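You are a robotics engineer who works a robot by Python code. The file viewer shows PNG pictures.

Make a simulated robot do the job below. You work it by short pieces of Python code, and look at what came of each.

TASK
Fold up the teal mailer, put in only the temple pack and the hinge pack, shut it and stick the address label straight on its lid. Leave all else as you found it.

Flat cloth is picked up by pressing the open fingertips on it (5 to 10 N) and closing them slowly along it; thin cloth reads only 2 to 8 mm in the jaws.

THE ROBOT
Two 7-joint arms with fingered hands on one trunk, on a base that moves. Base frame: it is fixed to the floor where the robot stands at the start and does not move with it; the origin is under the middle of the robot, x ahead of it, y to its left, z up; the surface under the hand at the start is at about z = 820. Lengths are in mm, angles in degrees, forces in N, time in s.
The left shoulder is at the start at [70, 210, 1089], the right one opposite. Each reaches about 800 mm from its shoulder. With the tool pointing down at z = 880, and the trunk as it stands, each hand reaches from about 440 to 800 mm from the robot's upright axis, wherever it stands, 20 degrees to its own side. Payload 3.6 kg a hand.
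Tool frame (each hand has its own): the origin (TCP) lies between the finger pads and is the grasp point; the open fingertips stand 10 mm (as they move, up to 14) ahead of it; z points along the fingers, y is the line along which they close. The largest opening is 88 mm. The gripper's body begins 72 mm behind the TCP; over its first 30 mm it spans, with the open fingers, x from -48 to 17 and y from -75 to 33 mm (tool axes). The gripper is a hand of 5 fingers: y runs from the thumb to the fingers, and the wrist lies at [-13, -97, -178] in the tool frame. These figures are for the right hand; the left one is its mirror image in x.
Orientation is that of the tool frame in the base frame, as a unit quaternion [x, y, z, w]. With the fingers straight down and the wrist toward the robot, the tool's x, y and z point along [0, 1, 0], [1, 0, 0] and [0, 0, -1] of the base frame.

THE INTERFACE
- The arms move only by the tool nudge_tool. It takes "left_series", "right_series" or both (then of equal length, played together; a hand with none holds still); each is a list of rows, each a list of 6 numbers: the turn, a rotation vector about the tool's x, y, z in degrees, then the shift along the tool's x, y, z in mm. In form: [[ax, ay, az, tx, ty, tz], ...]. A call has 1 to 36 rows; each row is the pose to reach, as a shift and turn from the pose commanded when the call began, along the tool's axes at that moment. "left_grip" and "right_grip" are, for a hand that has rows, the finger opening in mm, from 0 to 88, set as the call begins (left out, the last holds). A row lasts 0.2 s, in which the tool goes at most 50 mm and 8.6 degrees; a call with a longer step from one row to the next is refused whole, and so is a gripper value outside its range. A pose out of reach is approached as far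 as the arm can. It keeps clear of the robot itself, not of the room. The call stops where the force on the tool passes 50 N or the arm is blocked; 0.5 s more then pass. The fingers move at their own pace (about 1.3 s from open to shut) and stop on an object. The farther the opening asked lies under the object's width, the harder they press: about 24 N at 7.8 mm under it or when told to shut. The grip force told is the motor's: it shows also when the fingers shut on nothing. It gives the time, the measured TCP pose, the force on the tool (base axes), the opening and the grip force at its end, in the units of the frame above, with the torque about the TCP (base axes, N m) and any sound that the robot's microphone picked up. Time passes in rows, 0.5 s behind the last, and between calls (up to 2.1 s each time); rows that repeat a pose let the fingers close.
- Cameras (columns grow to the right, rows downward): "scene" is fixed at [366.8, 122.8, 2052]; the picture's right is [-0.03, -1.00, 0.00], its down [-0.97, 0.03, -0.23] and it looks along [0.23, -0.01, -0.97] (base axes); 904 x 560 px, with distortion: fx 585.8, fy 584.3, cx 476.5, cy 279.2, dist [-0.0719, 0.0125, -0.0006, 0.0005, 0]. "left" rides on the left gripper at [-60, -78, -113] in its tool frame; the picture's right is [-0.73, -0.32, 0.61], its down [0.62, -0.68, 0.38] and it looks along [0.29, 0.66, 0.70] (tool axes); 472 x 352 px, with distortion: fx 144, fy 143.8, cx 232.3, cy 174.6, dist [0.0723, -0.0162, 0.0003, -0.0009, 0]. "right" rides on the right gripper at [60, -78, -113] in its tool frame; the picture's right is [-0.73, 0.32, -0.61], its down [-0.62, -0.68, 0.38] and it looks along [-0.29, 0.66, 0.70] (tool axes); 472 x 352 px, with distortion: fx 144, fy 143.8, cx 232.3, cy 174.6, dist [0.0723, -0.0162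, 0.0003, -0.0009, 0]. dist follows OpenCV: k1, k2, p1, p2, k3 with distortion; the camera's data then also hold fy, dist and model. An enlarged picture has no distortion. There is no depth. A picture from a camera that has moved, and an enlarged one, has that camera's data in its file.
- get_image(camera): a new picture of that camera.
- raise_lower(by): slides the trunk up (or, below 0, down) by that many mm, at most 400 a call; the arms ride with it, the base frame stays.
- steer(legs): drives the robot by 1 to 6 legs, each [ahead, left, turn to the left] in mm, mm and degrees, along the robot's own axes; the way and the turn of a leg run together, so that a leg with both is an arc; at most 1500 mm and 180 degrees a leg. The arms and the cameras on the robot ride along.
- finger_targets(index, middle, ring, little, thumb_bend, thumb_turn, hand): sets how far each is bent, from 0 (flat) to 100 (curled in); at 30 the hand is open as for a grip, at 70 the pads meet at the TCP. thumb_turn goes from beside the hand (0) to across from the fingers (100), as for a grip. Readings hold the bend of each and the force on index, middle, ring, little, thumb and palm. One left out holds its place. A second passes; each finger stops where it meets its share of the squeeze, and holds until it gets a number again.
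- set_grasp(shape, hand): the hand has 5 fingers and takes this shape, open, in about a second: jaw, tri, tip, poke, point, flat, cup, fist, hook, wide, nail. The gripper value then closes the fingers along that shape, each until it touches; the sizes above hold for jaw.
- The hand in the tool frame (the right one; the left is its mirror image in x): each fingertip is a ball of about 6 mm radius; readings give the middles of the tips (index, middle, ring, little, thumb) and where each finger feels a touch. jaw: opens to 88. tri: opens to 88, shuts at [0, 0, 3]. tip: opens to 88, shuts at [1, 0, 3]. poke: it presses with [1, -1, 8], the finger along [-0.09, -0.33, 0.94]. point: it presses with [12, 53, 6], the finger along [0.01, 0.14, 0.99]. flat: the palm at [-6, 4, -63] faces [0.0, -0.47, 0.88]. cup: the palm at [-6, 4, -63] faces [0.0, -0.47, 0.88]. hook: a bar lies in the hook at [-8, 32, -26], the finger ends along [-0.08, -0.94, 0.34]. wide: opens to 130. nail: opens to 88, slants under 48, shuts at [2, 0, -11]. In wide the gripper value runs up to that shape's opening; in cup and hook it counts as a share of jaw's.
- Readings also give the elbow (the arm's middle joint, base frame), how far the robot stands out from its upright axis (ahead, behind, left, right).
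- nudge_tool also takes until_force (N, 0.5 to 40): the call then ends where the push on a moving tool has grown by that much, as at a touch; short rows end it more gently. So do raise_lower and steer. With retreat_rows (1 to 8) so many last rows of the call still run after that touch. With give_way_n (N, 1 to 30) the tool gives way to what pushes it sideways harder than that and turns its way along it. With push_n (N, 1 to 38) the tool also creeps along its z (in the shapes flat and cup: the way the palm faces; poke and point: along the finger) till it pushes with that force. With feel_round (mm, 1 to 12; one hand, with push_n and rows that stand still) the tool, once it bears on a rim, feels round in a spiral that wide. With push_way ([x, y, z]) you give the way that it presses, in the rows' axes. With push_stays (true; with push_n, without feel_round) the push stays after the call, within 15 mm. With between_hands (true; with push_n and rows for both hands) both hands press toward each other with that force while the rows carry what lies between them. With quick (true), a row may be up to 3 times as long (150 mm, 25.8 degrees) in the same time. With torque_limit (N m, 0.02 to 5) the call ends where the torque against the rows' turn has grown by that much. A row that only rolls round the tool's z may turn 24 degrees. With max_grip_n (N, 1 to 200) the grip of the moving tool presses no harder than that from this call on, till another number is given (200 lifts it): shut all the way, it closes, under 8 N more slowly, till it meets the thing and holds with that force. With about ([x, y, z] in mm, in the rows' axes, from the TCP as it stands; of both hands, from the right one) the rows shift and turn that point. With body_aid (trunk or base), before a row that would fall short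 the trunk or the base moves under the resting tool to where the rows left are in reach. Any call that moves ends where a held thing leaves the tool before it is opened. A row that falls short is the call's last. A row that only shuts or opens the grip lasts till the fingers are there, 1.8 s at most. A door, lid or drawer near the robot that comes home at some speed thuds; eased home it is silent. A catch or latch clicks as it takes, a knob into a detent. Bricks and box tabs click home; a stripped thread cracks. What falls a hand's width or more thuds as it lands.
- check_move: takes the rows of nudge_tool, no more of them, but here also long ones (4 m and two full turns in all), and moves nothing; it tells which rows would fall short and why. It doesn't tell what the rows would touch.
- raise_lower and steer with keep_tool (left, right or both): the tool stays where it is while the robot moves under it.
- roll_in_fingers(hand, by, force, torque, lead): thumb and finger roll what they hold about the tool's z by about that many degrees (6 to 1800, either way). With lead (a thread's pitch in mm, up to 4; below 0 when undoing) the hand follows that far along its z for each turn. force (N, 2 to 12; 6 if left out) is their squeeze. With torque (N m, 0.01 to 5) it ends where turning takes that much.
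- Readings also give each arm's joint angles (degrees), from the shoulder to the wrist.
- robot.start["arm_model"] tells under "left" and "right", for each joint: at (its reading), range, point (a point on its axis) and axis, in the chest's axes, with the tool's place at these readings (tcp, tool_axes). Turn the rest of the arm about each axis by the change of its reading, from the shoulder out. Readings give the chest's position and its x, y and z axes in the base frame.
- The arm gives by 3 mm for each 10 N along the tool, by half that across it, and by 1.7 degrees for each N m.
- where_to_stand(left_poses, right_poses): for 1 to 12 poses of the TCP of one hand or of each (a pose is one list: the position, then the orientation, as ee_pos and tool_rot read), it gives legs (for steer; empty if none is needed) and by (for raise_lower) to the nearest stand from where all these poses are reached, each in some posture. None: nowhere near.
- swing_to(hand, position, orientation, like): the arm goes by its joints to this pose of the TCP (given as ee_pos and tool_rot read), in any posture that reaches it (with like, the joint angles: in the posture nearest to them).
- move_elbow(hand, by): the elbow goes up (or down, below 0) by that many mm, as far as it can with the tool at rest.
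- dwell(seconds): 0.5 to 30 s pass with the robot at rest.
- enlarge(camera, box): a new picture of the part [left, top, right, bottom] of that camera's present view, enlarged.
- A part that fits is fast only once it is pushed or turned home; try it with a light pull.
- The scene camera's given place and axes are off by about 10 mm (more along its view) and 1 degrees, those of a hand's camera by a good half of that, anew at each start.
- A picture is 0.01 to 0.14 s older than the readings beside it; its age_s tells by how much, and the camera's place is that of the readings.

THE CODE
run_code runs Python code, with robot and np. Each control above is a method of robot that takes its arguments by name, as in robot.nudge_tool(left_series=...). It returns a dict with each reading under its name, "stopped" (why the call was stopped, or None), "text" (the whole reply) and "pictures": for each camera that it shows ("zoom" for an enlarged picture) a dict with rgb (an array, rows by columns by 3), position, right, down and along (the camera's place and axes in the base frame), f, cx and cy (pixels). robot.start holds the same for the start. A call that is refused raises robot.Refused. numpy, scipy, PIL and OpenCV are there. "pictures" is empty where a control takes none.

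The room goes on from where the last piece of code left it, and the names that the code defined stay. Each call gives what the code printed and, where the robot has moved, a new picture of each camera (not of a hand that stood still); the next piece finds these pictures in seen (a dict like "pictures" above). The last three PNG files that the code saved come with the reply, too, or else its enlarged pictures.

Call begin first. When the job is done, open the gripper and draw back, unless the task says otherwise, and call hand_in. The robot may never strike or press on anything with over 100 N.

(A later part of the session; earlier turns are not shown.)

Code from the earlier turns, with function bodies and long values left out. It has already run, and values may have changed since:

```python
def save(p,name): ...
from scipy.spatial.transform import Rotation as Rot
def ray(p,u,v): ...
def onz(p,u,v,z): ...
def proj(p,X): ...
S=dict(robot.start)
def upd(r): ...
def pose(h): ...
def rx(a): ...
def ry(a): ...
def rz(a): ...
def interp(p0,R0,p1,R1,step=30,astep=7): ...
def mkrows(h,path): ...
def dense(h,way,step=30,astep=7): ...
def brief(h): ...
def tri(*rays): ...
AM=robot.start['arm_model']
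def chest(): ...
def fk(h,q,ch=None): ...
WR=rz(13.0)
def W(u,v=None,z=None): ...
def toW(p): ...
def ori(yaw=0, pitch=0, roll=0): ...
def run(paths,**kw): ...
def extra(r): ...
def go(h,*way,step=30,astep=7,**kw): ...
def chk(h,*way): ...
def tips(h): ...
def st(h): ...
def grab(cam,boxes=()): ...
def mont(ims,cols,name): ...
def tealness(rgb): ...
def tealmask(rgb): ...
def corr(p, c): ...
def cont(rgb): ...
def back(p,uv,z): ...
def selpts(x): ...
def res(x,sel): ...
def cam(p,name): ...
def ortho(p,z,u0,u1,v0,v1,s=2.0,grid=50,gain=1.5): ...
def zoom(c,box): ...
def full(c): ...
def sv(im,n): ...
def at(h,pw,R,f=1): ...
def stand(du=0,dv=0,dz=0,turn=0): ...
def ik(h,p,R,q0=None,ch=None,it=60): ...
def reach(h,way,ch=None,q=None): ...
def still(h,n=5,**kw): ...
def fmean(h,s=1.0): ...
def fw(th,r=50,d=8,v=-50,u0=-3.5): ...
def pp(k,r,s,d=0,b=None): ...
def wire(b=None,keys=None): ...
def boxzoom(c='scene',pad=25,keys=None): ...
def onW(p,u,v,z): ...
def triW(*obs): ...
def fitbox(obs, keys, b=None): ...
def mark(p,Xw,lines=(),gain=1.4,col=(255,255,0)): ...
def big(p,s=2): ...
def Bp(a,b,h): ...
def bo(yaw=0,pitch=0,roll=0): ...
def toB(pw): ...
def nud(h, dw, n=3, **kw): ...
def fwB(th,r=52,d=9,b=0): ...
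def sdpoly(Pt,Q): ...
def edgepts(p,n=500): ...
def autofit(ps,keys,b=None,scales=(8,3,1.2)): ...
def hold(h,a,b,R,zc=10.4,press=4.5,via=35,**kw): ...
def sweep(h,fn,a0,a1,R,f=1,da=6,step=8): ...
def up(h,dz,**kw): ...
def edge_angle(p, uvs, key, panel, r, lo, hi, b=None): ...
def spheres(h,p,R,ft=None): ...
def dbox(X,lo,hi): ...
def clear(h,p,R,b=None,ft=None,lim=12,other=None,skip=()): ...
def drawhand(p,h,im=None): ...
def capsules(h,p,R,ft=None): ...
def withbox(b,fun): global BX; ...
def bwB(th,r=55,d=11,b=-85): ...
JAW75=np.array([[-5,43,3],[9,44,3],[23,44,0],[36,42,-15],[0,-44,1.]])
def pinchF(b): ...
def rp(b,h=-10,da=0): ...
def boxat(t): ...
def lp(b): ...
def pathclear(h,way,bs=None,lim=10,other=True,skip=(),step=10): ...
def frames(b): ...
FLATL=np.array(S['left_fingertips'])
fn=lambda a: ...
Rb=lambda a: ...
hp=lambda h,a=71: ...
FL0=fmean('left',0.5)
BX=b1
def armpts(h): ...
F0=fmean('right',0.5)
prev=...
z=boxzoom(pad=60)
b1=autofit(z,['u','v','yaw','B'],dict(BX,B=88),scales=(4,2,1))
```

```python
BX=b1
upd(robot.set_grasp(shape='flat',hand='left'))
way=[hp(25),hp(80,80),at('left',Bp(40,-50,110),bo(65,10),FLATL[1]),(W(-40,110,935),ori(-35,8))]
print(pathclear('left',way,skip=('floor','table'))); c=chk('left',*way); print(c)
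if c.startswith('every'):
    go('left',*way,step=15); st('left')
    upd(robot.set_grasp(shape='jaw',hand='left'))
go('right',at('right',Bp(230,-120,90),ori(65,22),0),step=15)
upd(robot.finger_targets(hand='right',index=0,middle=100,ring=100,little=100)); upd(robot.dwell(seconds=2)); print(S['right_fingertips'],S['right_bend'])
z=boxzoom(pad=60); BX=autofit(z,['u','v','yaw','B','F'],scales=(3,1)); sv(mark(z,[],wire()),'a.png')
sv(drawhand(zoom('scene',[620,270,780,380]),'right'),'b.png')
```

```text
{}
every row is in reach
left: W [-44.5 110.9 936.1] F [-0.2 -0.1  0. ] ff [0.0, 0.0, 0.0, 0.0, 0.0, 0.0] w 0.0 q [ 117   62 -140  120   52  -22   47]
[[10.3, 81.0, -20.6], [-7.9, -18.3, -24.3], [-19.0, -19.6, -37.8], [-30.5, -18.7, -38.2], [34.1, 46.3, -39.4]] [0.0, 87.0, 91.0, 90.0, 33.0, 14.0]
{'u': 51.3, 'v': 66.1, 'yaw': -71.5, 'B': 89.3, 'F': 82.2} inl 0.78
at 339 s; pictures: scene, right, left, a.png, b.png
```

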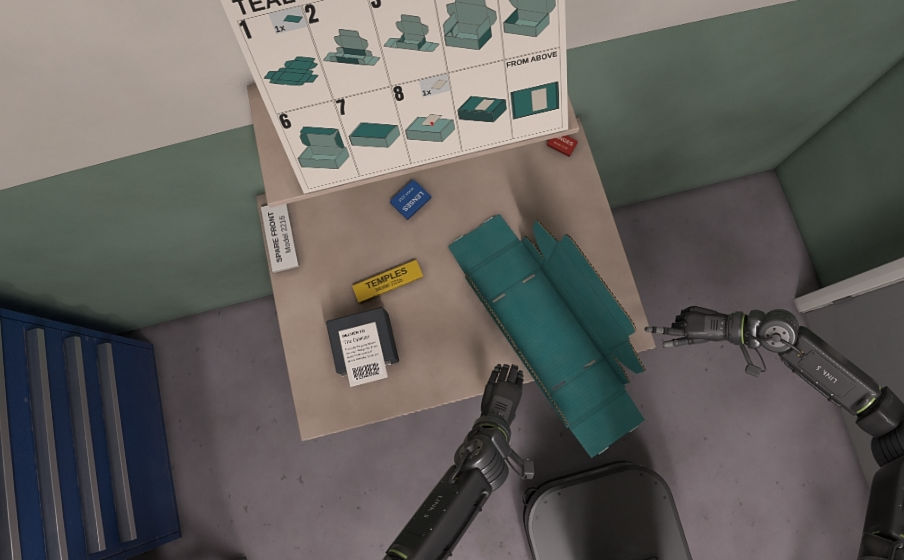

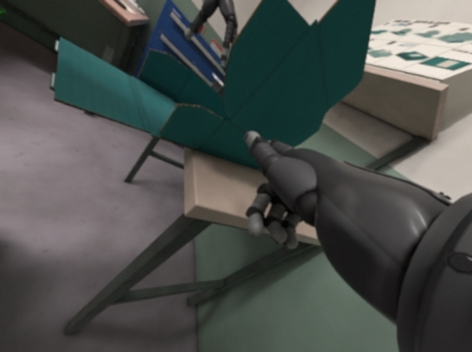

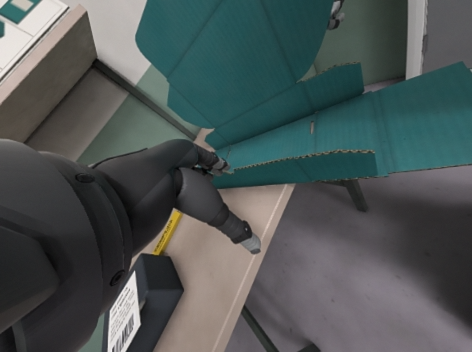

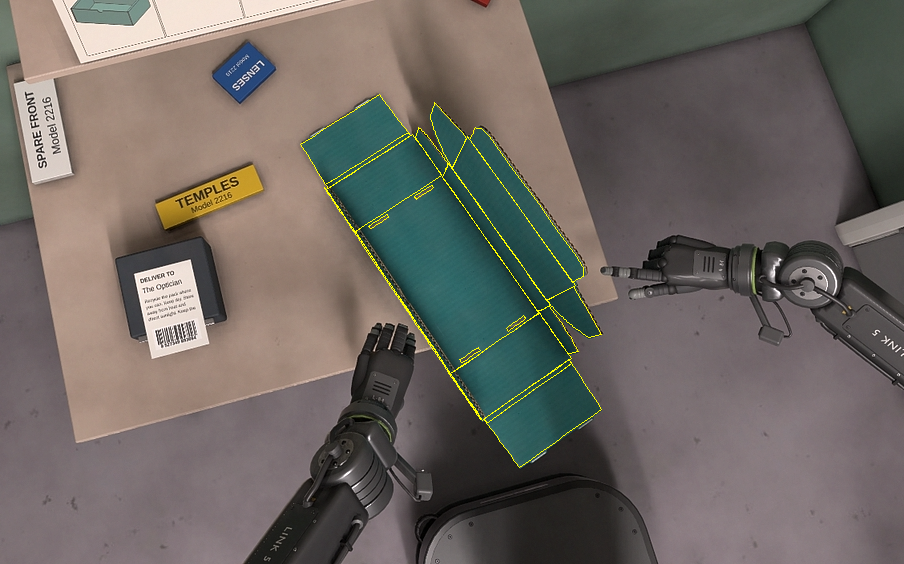

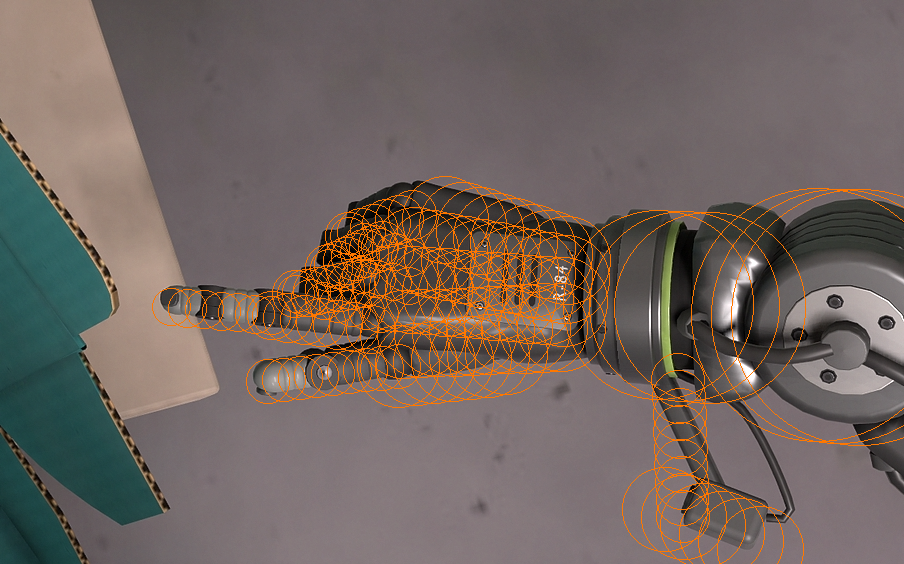

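```python
pl=big(zoom('left',[200,80,440,240]))
im=mark(pl,[],wire(dict(BX,F=90),['F','FR','floor','B','BR']))
sv(im,'a.png'); sv(mark(pl,[]),'b.png')
```

```text
at 339 s; pictures: a.png, b.png
```

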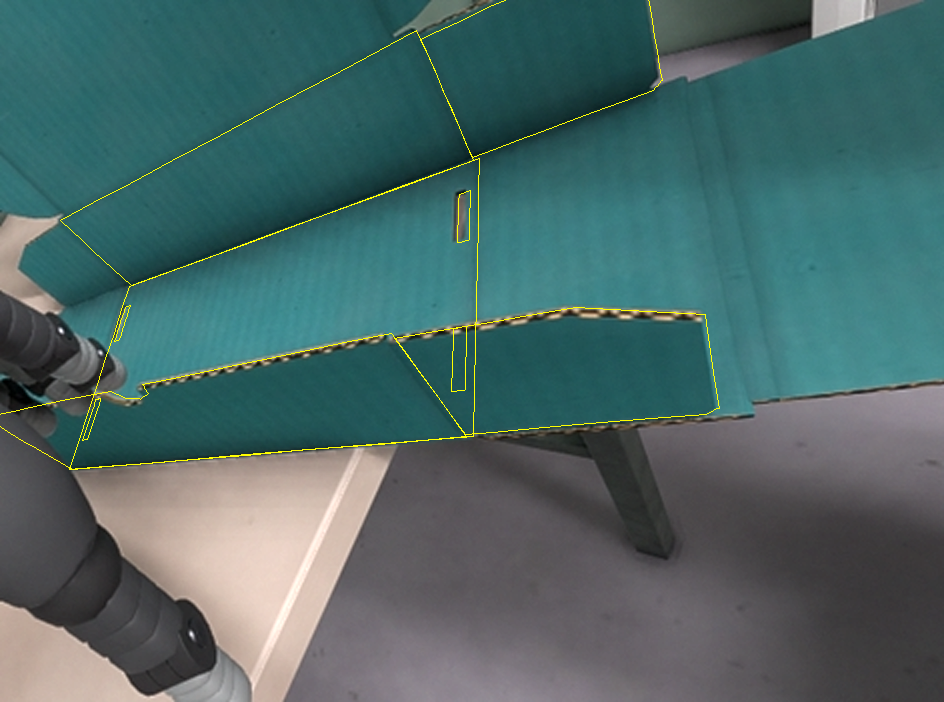

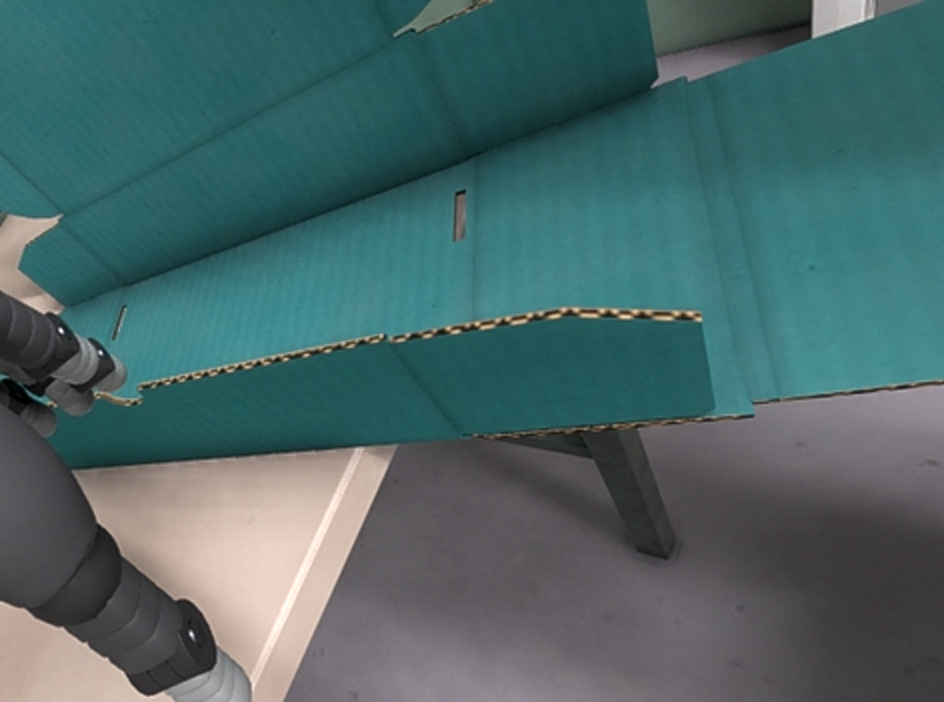

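```python
BX['F']=89.5
def earp(k,th,r=None,h=24,d=9.5):
    r=float(np.interp(th,[0,60,130],[59,57,52])) if r is None else r
    return pp(k,r,h,-d,dict(BX,**{k:th}))
HL=(W(Bp(76,38,6)),bo(12,1.2))
print(clear('left',*HL,BX,JAW75,lim=20),chk('left',(W(Bp(60,38,120)),HL[1]),HL))
RBR=lambda th:bo(float(np.interp(th,[0,60,130],[112,105,88])),2)
RFR=lambda th:bo(float(np.interp(th,[0,60,130],[75,75,85])),2)
for k,Rf in(('BR',RBR),('FR',RFR)):
    ws=[at('right',earp(k,a),Rf(a),0) for a in(-12,0,30,60,90,115,132)]
    for a,w in zip((0,0,30,60,90,115,132),ws): print(k,a,clear('right',*w,dict(BX,**{k:a}),other=HL+(JAW75,)))
    print(reach('right',ws)); print(chk('right',*ws))
```

```text
[(-4, 'floor', 'tht'), (-2, 'table', 'tht'), (12, 'B', 'f1')] every row is in reach
BR 0 [(12, 'BR', 't0')]
BR 0 [(0, 'BR', 't0')]
BR 30 [(-1, 'BR', 't0')]
BR 60 [(0, 'BR', 't0'), (10, 'IR', 'f1'), (11, 'TR', 'f1')]
BR 90 [(-1, 'BR', 't0'), (10, 'SR', 'f1')]
BR 115 [(-1, 'BR', 't0'), (10, 'SR', 'f1')]
BR 132 [(-1, 'BR', 't0'), (10, 'SR', 'f1')]
ok j6:2, ok j6:1, X3/0 j6:0, X20/6 j5:0, X56/17 j5:0, X79/24 j5:0, X91/27 j5:0
every row is in reach
FR 0 [(12, 'FR', 't0')]
FR 0 [(-1, 'FR', 't0')]
FR 30 [(-1, 'FR', 't0'), (10, 'IR', 'f1')]
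FR 60 [(-1, 'FR', 't0'), (10, 'IR', 'f1')]
FR 90 [(-1, 'FR', 't0'), (10, 'SR', 'f1'), (10, 'TR', 'f1')]
FR 115 [(-1, 'FR', 't0'), (10, 'SR', 'f1')]
FR 132 [(-1, 'FR', 't0'), (10, 'F', 'tht'), (10, 'SR', 'f1')]
X210/62 j2:0, X206/61 j2:0, X194/57 j2:0, X183/54 j2:0, X167/48 j5:0, X146/42 j5:0, X136/40 j5:0
every row is in reach
at 339 s; pictures: scene
```

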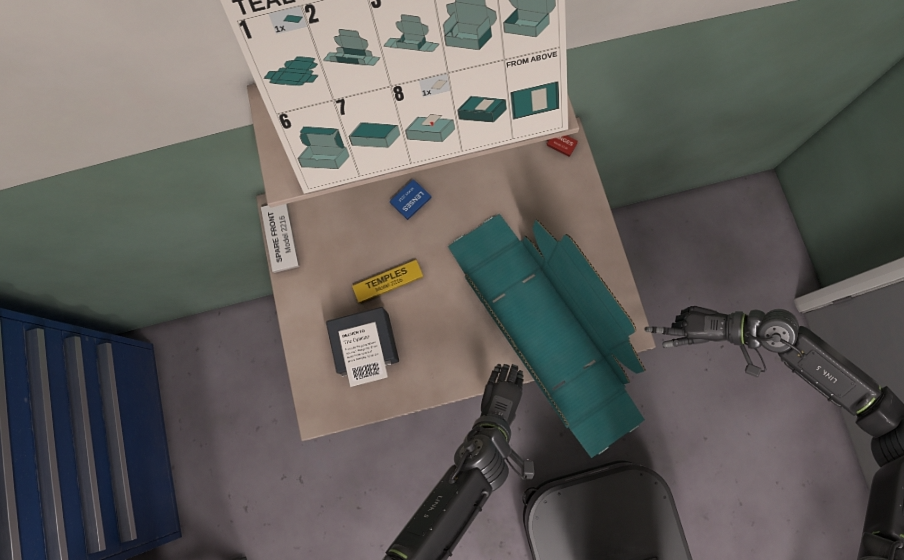

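```python
go('right',at('right',Bp(215,-215,70),bo(120,8),0),step=15)
r=upd(robot.steer(legs=[[0,70,0]],keep_tool='both')); print(extra(r),toW(S['chest position']))
def safe(h,way,lim=3,bs=None,skip=(),other=True):
    pc=pathclear(h,way,bs,lim=lim,skip=skip,other=other); c=chk(h,*way)
    pc={k:v for k,v in pc.items() if v[0]<lim}
    if pc or not c.startswith('every'):
        print('NOT SAFE',h,pc,c); raise RuntimeError('unsafe')
def sgo(h,*way,lim=3,skip=(),bs=None,**kw):
    safe(h,way,lim,bs,skip); return go(h,*way,**kw)
sgo('left',(W(Bp(-20,38,125)),HL[1]),left_grip=72)
sgo('left',(W(Bp(76,38,120)),HL[1]),(W(Bp(76,38,35)),HL[1]))
hold('left',76,38,HL[1],press=5.5)
ws=[at('right',earp('BR',a),RBR(a),0) for a in(-12,0,30,60,90,115,132)]; print(chk('right',*ws))
sgo('right',ws[0],step=12); F0=fmean('right',0.5); st('right')
prev=-12
for th in (30,80,124):
    rr=sweep('right',lambda a:earp('BR',a),prev,th,RBR,0,da=6); prev=th
    print(th,fmean('right',0.5)-F0,S['right_finger forces'],np.round(S['right_joint angles']))
    if rr['stopped']: break
p=big(full('left')); sv(mark(p,tips('right'),wire(dict(BX,BR=124),['floor','B','BR'])),'a.png')
sweep('right',lambda a:earp('BR',a),prev,60,RBR,0,da=6)
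p=big(zoom('left',[170,20,330,200])); sv(mark(p,[],wire(dict(BX,BR=90),['floor','B','BR'])),'b.png')
z=boxzoom(keys=['floor','SR','B'],pad=15); sv(mark(z,[],wire(dict(BX,BR=90),['floor','B','BR'])),'c.png')
```

```text
[-539.   -29.6 1184.3]
left off by 5.1 mm 0.5 deg; left joints allow a turn about the tool's z of: [10.0, -10.0]
left: W [111.2   5.7 832. ] F [ 0.8 -0.6  7.3] ff [0.1, 1.5, 0.1, 0.0, 5.5, 0.1] w 69.8 q [  78   14 -105   47  120  -36  -42]
right hand would fall short: row 5, 6, 7 (row 5: joint 5, 6, 7 at its end (1 is at the shoulder); short by 18.0 mm and 4.0 degrees; another posture of the arm reaches the last pose; with body_aid the robot looks for a place from which the rows are in reach)
right: W [-110.9 -212.3  823.4] F [-0.4  0.1 -1.5] ff [0.0, 0.0, 0.0, 0.1, 0.0, 0.0] w 30.4 q [   3   40  -19  121 -135   66  173]
30 [ 0.  -0.8  1.3] [1.1, 0.0, 0.0, 0.0, 0.1, 0.0] [  -2.   26.  -16.  125. -149.   74.  172.]
right off by 9.5 mm 2.5 deg; right hand out of reach, approached as far as the arm can: row 8 (row 8: joint 5, 6, 7 at its end (1 is at the shoulder); short by 4.0 mm and 1.0 degrees) | right joints allow a turn about the tool's z of: [0.0, -340.0]
80 [ 0.9 -0.4  2. ] [0.6, 0.0, 0.0, 0.1, 0.0, 0.1] [  -1.   11.  -18.  123. -164.   80.  173.]
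right off by 43.9 mm 12.6 deg; right hand out of reach, approached as far as the arm can: row 1 (row 1: joint 5, 6, 7 at its end (1 is at the shoulder); short by 6.0 mm and 2.0 degrees) | right joints allow a turn about the tool's z of: [0.0, -340.0]
124 [-0.1 -0.1  2.1] [0.5, 0.0, 0.0, 0.0, 0.1, 0.1] [  -1.   11.  -17.  123. -164.   79.  173.]
right off by 17.8 mm 3.0 deg; right hand out of reach, approached as far as the arm can: row 1 (row 1: joint 5, 6, 7 at its end (1 is at the shoulder); short by 5.0 mm and 2.0 degrees) | right joints allow a turn about the tool's z of: [0.0, -340.0]
at 362 s; pictures: scene, right, left, a.png, b.png, c.png
```

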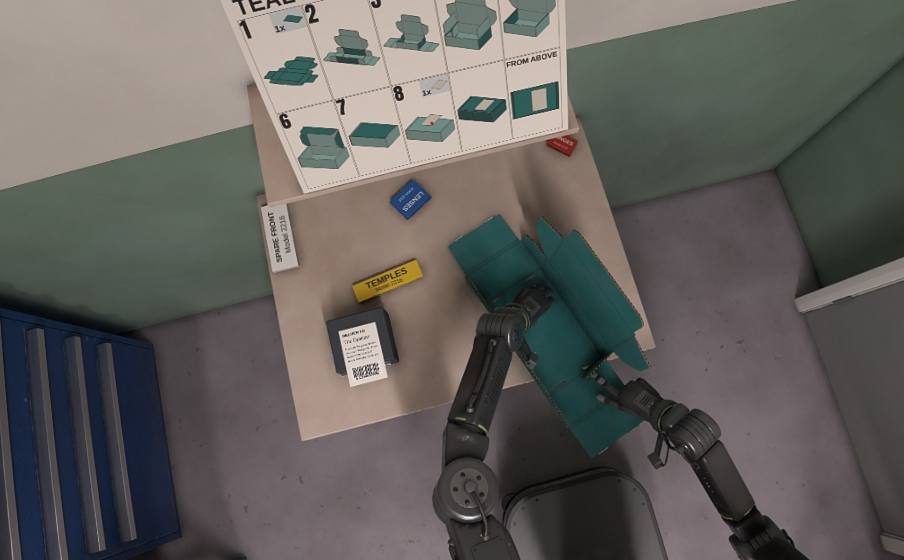

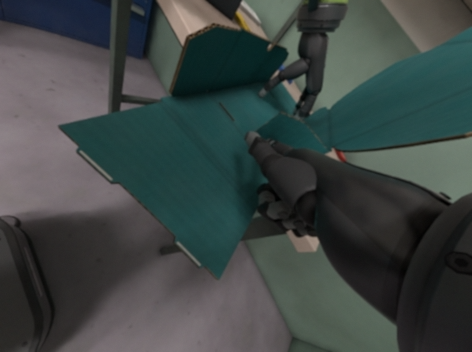

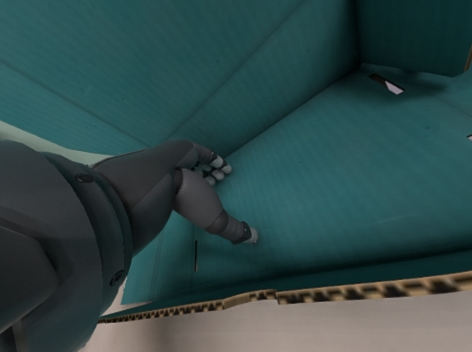

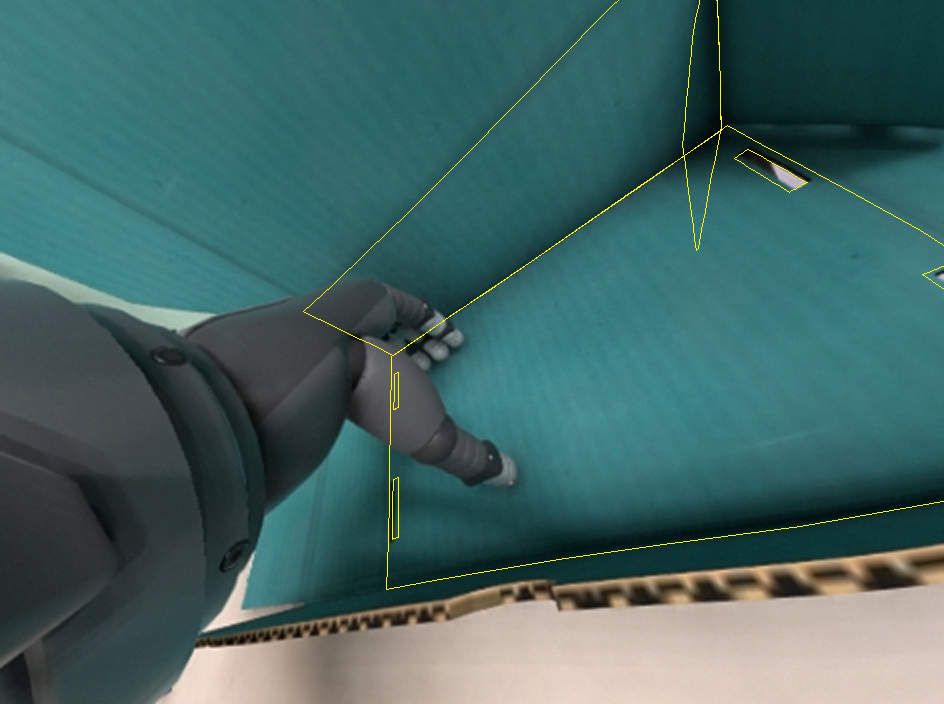

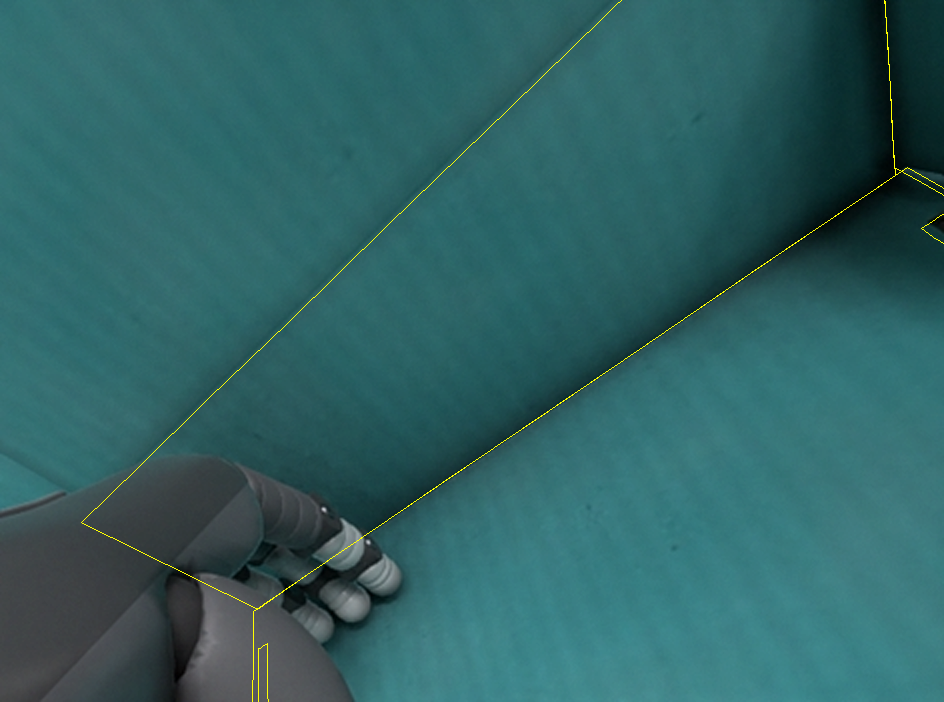

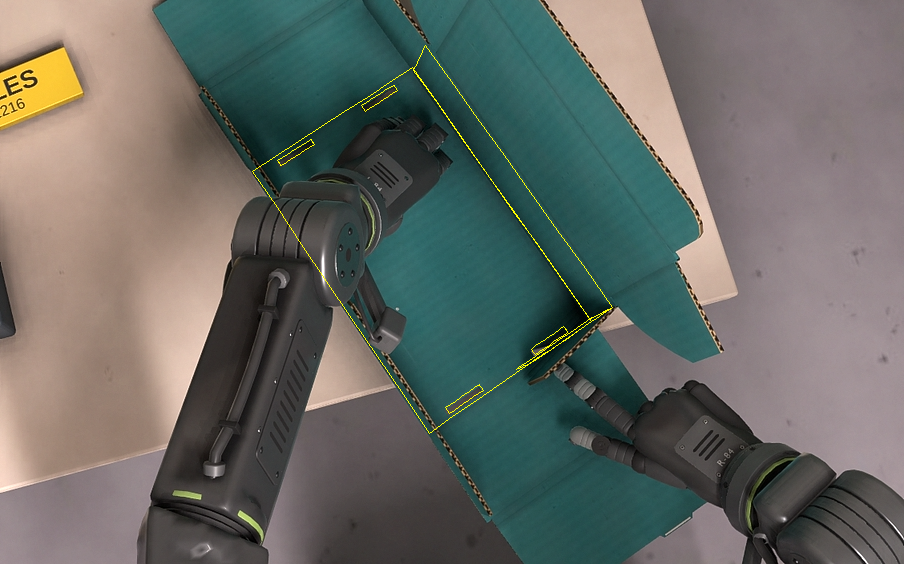

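```python
p,R=pose('right')
sgo('right',(p+WR@rz(BX['yaw'])@[15,-80,10],R),(p+WR@rz(BX['yaw'])@[40,-110,50],R),skip=('BR',),step=10); st('right')
def postures(h,way,n=24,seed=0):
    rng=np.random.default_rng(seed);rg=np.array(AM[h]['range']);out=[]
    for i in range(n):
        q=rng.uniform(rg[:,0]*0.7,rg[:,1]*0.7);q[3]=90;q[1]=rng.uniform(10,90);ms=[];q1=None
        for p,R in way:
            q,e,a,m,pts=ik(h,p,R,q,it=60 if q1 is None else 25)
            if q1 is None: q1=q.copy();el=toW(pts[3])
            ms.append(m.min() if e<3 and a<2 else -e-a)
        out.append((round(min(ms)),np.round(q1).astype(int).tolist(),np.round(el).astype(int).tolist()))
    return sorted(out,reverse=True)
ws=[pose('right')]+[at('right',earp(k,a),Rf(a),0) for k,Rf,a in(('BR',RBR,40),('BR',RBR,90),('BR',RBR,130),('FR',RFR,-10),('FR',RFR,130))]
for x in postures('right',ws)[:10]: print(x)
z=boxzoom(pad=15); b1=autofit(z,['u','v','yaw','B'],dict(BX,BR=45),scales=(4,2,1)); sv(mark(z,[],wire(b1)),'a.png')
```

```text
NOT SAFE right {} right hand would fall short: row 2 (row 2: joint 6, 7 at its end (1 is at the shoulder); short by 38.0 mm and 0.0 degrees; the last pose is in reach with the trunk moved by 50.0 mm; with body_aid the robot looks for a place from which the rows are in reach)
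Traceback (most recent call last):
  File "code54", line 3, in <module>
    sgo('right',(p+WR@rz(BX['yaw'])@[15,-80,10],R),(p+WR@rz(BX['yaw'])@[40,-110,50],R),skip=('BR',),step=10); st('right')
    ~~~^^^^^^^^^^^^^^^^^^^^^^^^^^^^^^^^^^^^^^^^^^^^^^^^^^^^^^^^^^^^^^^^^^^^^^^^^^^^^^^^^^^^^^^^^^^^^^^^^^^^^
  File "code53", line 10, in sgo
    safe(h,way,lim,bs,skip); return go(h,*way,**kw)
    ~~~~^^^^^^^^^^^^^^^^^^^
  File "code53", line 8, in safe
    print('NOT SAFE',h,pc,c); raise RuntimeError('unsafe')
                              ^^^^^^^^^^^^^^^^^^^^^^^^^^^^
RuntimeError: unsafe
at 362 s; pictures: scene
```

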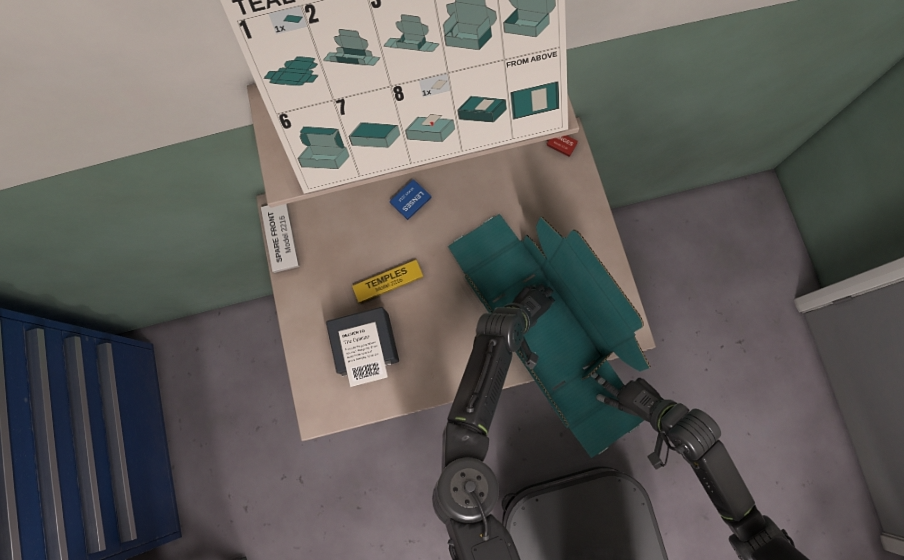

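```python
p,R=pose('right')
sgo('right',(p+WR@rz(BX['yaw'])@[15,-70,5],R),at('right',Bp(200,-225,45),bo(118,12),0),skip=('BR',),step=10); st('right')
def postures(h,way,n=20,seed=0):
    rng=np.random.default_rng(seed);rg=np.array(AM[h]['range']);out=[]
    for i in range(n):
        q=rng.uniform(rg[:,0]*0.7,rg[:,1]*0.7);q[3]=90;q[1]=rng.uniform(10,90);ms=[];q1=None
        for p,R in way:
            q,e,a,m,pts=ik(h,p,R,q,it=60 if q1 is None else 25)
            if q1 is None: q1=q.copy();el=toW(pts[3])
            ms.append(m.min() if e<3 and a<2 else -e-a)
        out.append((round(min(ms)),np.round(q1).astype(int).tolist(),np.round(el).astype(int).tolist(),np.round(q).astype(int).tolist()))
    return sorted(out,reverse=True)
ws=[pose('right')]+[at('right',earp(k,a),Rf(a),0) for k,Rf,a in(('BR',RBR,40),('BR',RBR,90),('BR',RBR,130),('FR',RFR,-10),('FR',RFR,130))]
for x in postures('right',ws)[:10]: print(x)
z=boxzoom(pad=15); b1=autofit(z,['u','v','yaw','B'],dict(BX,BR=45),scales=(4,2,1)); sv(mark(z,[],wire(b1)),'a.png')
```

```text
right: W [-138.6 -263.9  828.1] F [-0.1 -0.2  0.3] ff [0.1, 0.0, 0.0, 0.1, 0.1, 0.0] w 30.2 q [ -14   32    7  121 -117   66  143]
(0, [78, 78, -119, 120, -136, 9, -157], [-390, -535, 1151], [89, 18, -126, 113, -152, 64, -70])
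(0, [58, 79, -97, 120, -124, 13, -172], [-404, -536, 1135], [89, 18, -126, 113, -152, 64, -70])
(0, [-8, 65, -18, 120, 69, -35, -19], [-467, -513, 1041], [3, -5, -29, 113, -12, -81, 13])
(0, [-13, 55, -8, 120, 68, -44, -25], [-485, -488, 1002], [3, -5, -29, 113, -12, -81, 12])
(0, [-13, 53, -7, 120, 68, -46, -26], [-488, -483, 994], [3, -5, -29, 113, -13, -81, 12])
(0, [-14, 50, -5, 120, 68, -49, -28], [-492, -474, 984], [3, -5, -29, 113, -13, -81, 12])
(0, [-14, 49, -4, 120, 67, -50, -29], [-494, -470, 980], [3, -6, -29, 113, -13, -81, 12])
(-12, [12, 76, -46, 120, 67, -22, -9], [-434, -532, 1094], [4, -4, -30, 113, -12, -81, 14])
(-116, [51, 79, -89, 120, 58, -14, 5], [-408, -536, 1130], [57, 28, -91, 113, 19, -77, 78])
(-200, [104, 71, -147, 121, 154, 7, -81], [-357, -526, 1188], [3, -6, -29, 113, 164, 81, -168])
{'u': 50.9, 'v': 66.8, 'yaw': -71.5, 'B': 85.5} inl 0.61
at 367 s; pictures: scene, right, a.png
```

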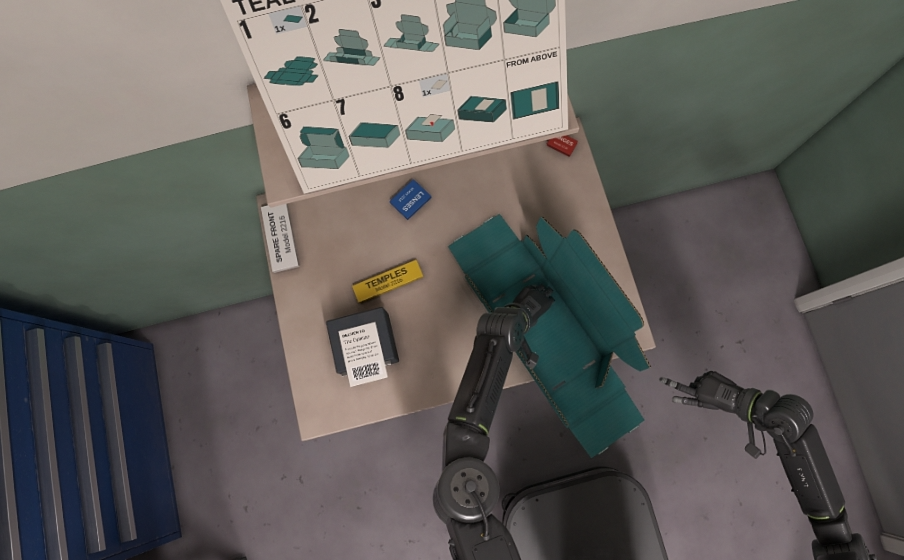

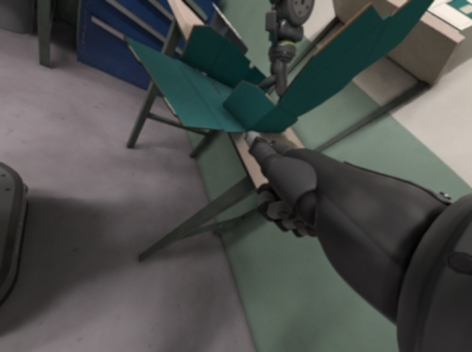

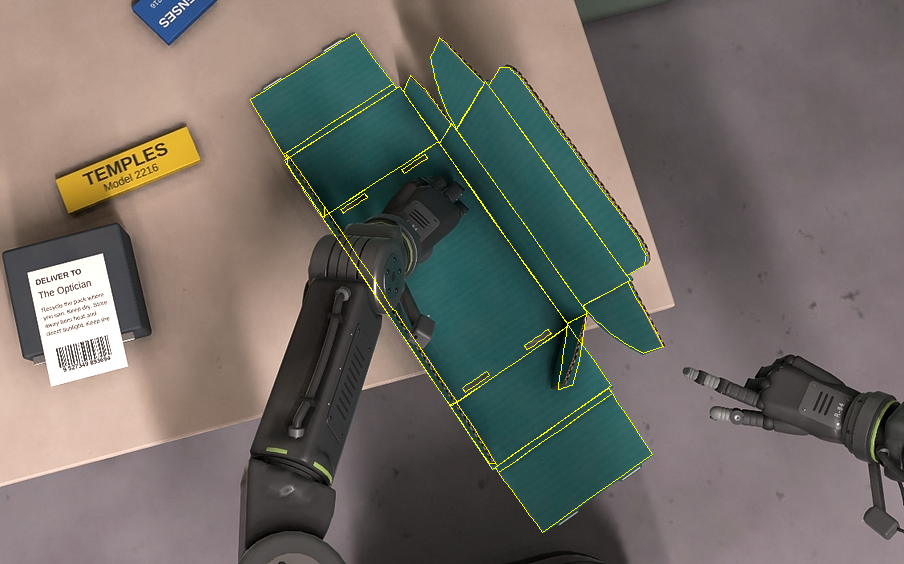

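```python
BX=b1
def standW(u,v,z,head):
    return (W(u,v,z),WR@rz(head))
def bestq(h,p,R,ch,seeds):
    best=None
    for q0 in seeds:
        q,e,a,m,pts=ik(h,p,R,q0,ch,it=35)
        s=m.min() if e<3 and a<2 else -e-a
        if best is None or s>best[0]: best=(s,q)
    return best
SEEDS=[[80,50,-90,100,80,-50,30],[30,50,-40,100,40,-50,0]]
RBR=lambda th:bo(float(np.interp(th,[0,60,130],[112,105,90])),8)
RFR=lambda th:bo(float(np.interp(th,[0,60,130],[78,78,88])),8)
KP=[at('right',earp('BR',40),RBR(40),0),at('right',earp('BR',130),RBR(130),0),at('right',earp('FR',-10),RFR(0),0),at('right',Bp(75,-175,-15),bo(90,35),[-9,88,-15]),at('right',Bp(75,-125,140),bo(90,25),[-9,88,-15]),(W(Bp(70,-112,130)),bo(90,5)),(W(Bp(70,-115,27)),bo(90,0))]
for stn in((-539,-30,1185,0),(-560,60,1260,0),(-520,180,1230,-20),(-470,280,1230,-30),(-520,200,1290,-15)):
    ch=standW(*stn);print(stn,[round(bestq('right',*k,ch,SEEDS)[0]) for k in KP],'L',round(bestq('left',*HL,ch,SEEDS)[0]))
```

```text
(-539, -30, 1185, 0) [19, 19, 8, 34, 9, 14, 17] L 34
(-560, 60, 1260, 0) [37, 40, 17, 45, 18, 23, 30] L -68
(-520, 180, 1230, -20) [49, 47, 20, 52, 21, 31, 36] L 38
(-470, 280, 1230, -30) [42, 55, 20, 61, 29, 37, 41] L 41
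(-520, 200, 1290, -15) [59, 55, 29, 59, 29, 38, 44] L -44
at 367 s; pictures: none, as the robot has not moved
```

```python
up('left',25)
sgo('left',(W(Bp(70,38,125)),HL[1]),(W(-40,170,960),ori(-25,10)),lim=0)
sgo('right',(W(-110,-330,930),ori(45,25)))
upd(robot.raise_lower(by=45))
r=upd(robot.steer(legs=[[0,310,0],[69,0,0],[0,0,-30]])); print(extra(r),toW(S['chest position']),S['robot x, y, heading']); st('left'); st('right')
tp=at('right',Bp(150,-290,110),bo(105,12),0)
ws=[tp]+KP[:3]
for x in postures('right',ws,12)[:6]: print(x)
```

```text
[-467.9  272.6 1227.3] [-58.0, 122.7, -17.6]
left: W [  60.1  189.5 1003.3] F [-0.3 -0.7  0. ] ff [0.1, 0.0, 0.0, 0.0, 0.0, 0.0] w 72.3 q [ 104   67 -120  125   45  -38   57]
right: W [-253.1 -203.9  974.5] F [ 0.8  0.5 -0.5] ff [0.0, 0.0, 0.1, 0.0, 0.1, 0.0] w 30.2 q [-13  41  22 118 -92  65 136]
(20, [13, 66, -26, 97, 109, -53, -65], [-609, -209, 1101], [4, 42, -47, 124, 13, -51, 25])
(20, [11, 64, -23, 97, 107, -55, -64], [-609, -205, 1093], [3, 42, -46, 124, 14, -51, 24])
(20, [10, 63, -21, 97, 105, -56, -63], [-609, -202, 1087], [3, 41, -46, 124, 14, -51, 23])
(20, [10, 62, -19, 97, 104, -57, -63], [-609, -199, 1082], [2, 41, -45, 124, 14, -51, 22])
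(9, [64, 76, -92, 97, -45, 37, 101], [-590, -239, 1183], [67, 47, -121, 124, -6, -47, 87])
(4, [29, 73, -49, 97, -60, 45, 110], [-604, -226, 1140], [-19, 1, -9, 124, -160, 66, 149])
at 379 s; pictures: scene, right, left
```

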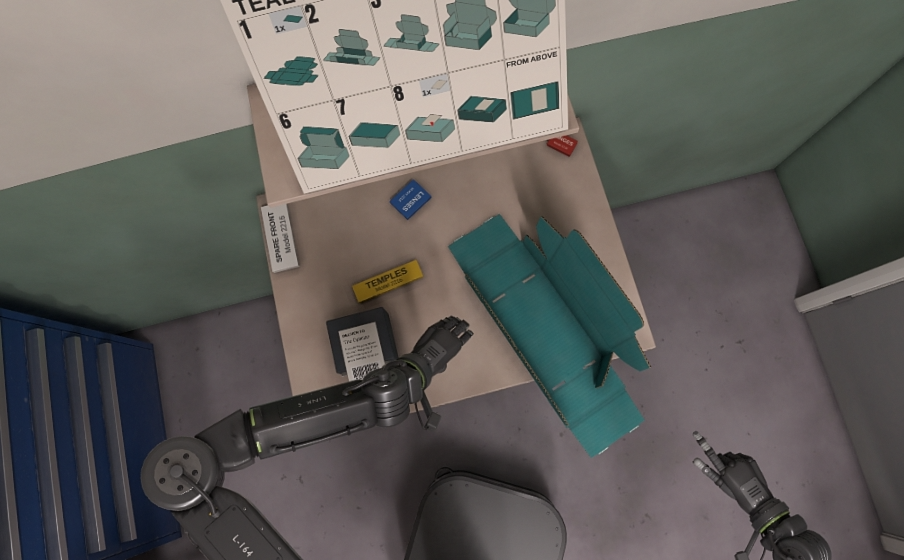

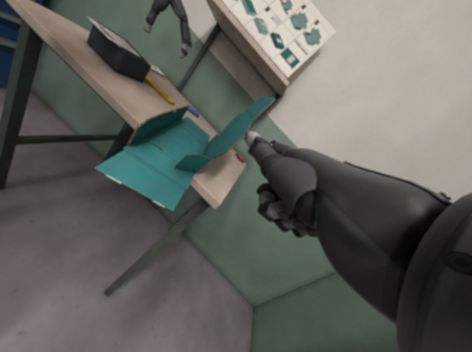

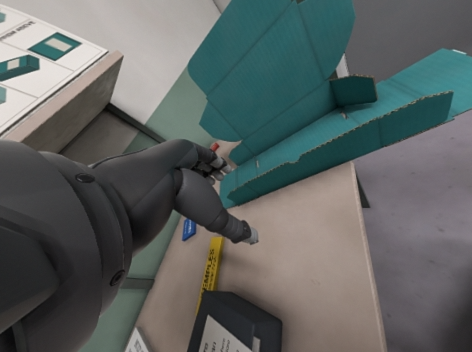

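```python
def swing(h,p,R,like=None):
    kw=dict(hand=h,position=list(map(float,p)),orientation=list(map(float,Rot.from_matrix(R).as_quat())))
    if like is not None: kw['like']=list(map(float,like))
    r=upd(robot.swing_to(**kw)); print(extra(r)); st(h); return r
fp=(W(-340,-300,980),ori(10,25))
sgo('right',fp); st('right')
q=ik('right',*fp,[40,55,-60,90,100,-30,-40]); print(q[:4])
swing('right',*fp,like=q[0])
z=boxzoom(pad=15); b1=autofit(z,['u','v','yaw','B','BR'],scales=(3,1))
print(chk('right',tp,*KP[:2]))
```

```text
right: W [-336.4 -300.6  980.5] F [-0.  -0.6 -0.5] ff [0.1, 0.1, 0.0, 0.0, 0.1, 0.0] w 30.5 q [-22  48  38 103 -75  68 122]
(array([ 105. ,  105.9, -124.2,  102.8,  148.9,  -38.8,  -84.4]), np.float64(8.038873388460929e-14), np.float64(4.759155626787706e-14), array([65. , 41.1, 22.8, 41.2, 15.1, 42.2, 87.6]))

right: W [-339.8 -299.9  979.1] F [-0.5  0.  -0.4] ff [0.1, 0.1, 0.1, 0.1, 0.0, 0.0] w 30.5 q [  95  106 -115  104  152  -38  -86]
{'u': 51.0, 'v': 66.3, 'yaw': -71.5, 'B': 85.6, 'BR': 59.5} inl 0.64
every row is in reach
at 385 s; pictures: scene, right, 445_zoom.png
```

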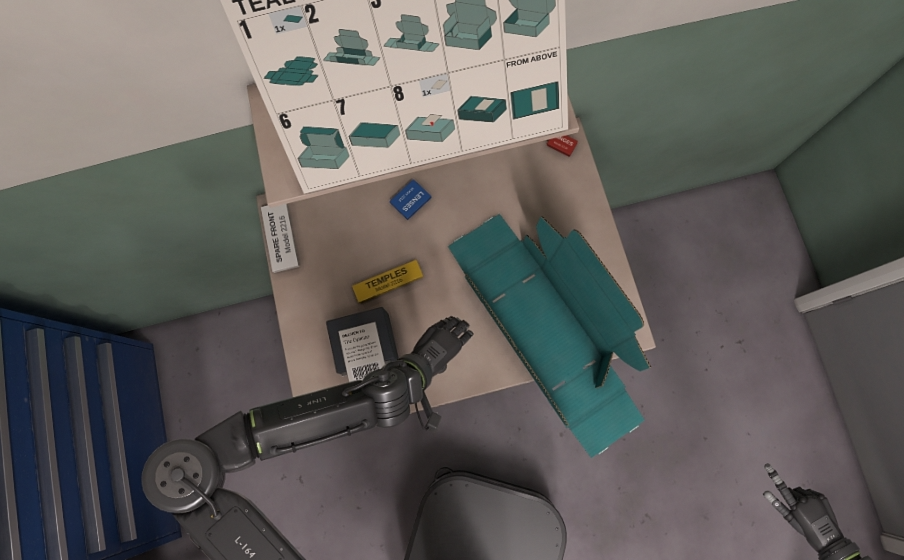

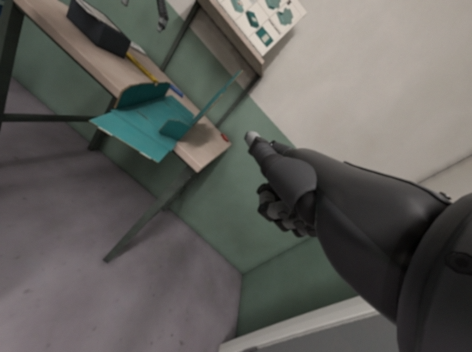

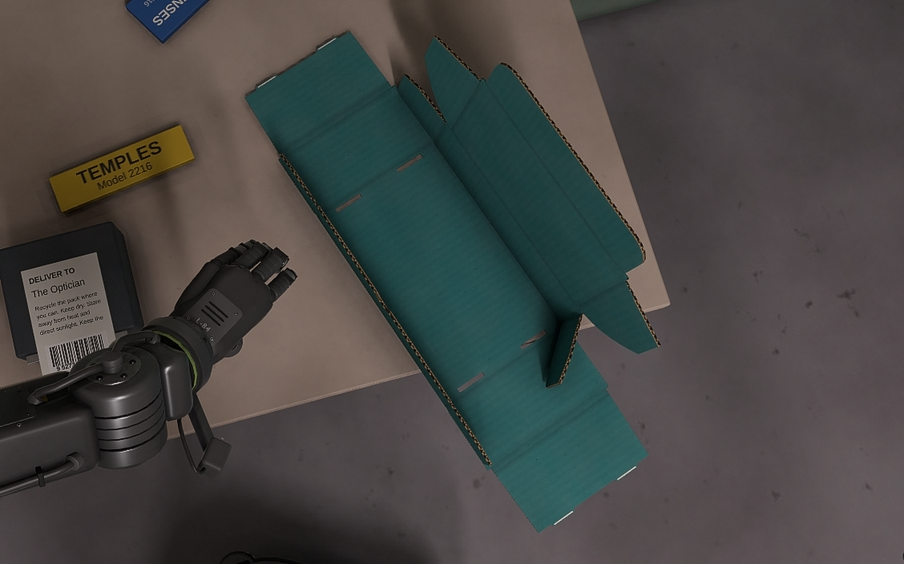

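```python
BX=dict(b1,BR=45)
sgo('left',(W(Bp(20,38,135)),HL[1]),(W(Bp(76,38,120)),HL[1]),(W(Bp(76,38,35)),HL[1]),left_grip=72)
hold('left',76,38,HL[1],press=5.5)
def earp(k,th,r=None,h=32,d=9.5):
    r=float(np.interp(th,[0,60,130],[59,57,52])) if r is None else r
    b=dict(BX,**{k:th}); X=pp(k,r,h,-d,b); X[2]=822+h
    return X
def ssweep(h,fn,a0,a1,R,f=0,da=6,step=8):
    n=max(1,int(np.ceil(abs(a1-a0)/15)))
    c=chk(h,*[at(h,fn(a),R(a) if callable(R) else R,f) for a in np.linspace(a0,a1,n+1)[1:]])
    if not c.startswith('every'): print(c); raise RuntimeError('reach')
    return sweep(h,fn,a0,a1,R,f,da,step)
fe=lambda a:earp('BR',a)
for a in(30,90,130): print(a,clear('right',*at('right',fe(a),RBR(a),0),dict(BX,BR=a),other=True))
sgo('right',tp,at('right',fe(25)+rz(BX['yaw'])@[0,-30,5],RBR(25),0),at('right',fe(25),RBR(25),0),step=15); F0=fmean('right',0.5); st('right')
prev=25
for th in (85,126):
    rr=ssweep('right',fe,prev,th,RBR); prev=th
    print(th,fmean('right',0.5)-F0,S['right_finger forces'],np.round(S['right_joint angles']))
    if rr['stopped']: break
z=boxzoom(keys=['floor','SR','B'],pad=15); sv(mark(z,[],wire(dict(BX,BR=126),['floor','B','BR'])),'a.png')
ssweep('right',fe,prev,60,RBR)
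z=boxzoom(keys=['floor','SR','B'],pad=15); sv(mark(z,[],wire(dict(BX,BR=90),['floor','B','BR'])),'c.png')
```

```text
left off by 5.6 mm 0.1 deg; left joints allow a turn about the tool's z of: [0.0, -90.0]
left: W [110.7   5.5 832.4] F [ 2.2 -0.7 13. ] ff [0.0, 4.5, 0.0, 0.0, 8.6, 0.0] w 69.7 q [  84   19 -122   66   69  -23   42]
30 [(0, 'BR', 't0')]
90 [(0, 'BR', 't0')]
130 [(-1, 'BR', 't0')]
right: W [-123.5 -172.1  824.9] F [0.7 0.1 0.7] ff [0.0, 0.0, 0.0, 0.0, 0.0, 0.0] w 30.5 q [  76   52 -111   82  141  -29  -79]
85 [-1.7 -0.5 -2. ] [0.9, 0.0, 0.1, 0.0, 0.1, 0.0] [  86.   45. -128.   93.  134.   -7.  -55.]
126 [-1.2 -0.3 -1.1] [0.8, 0.1, 0.0, 0.0, 0.1, 0.0] [  94.   33. -142.   93.  142.    8.  -44.]
at 406 s; pictures: scene, right, left, a.png, c.png
```

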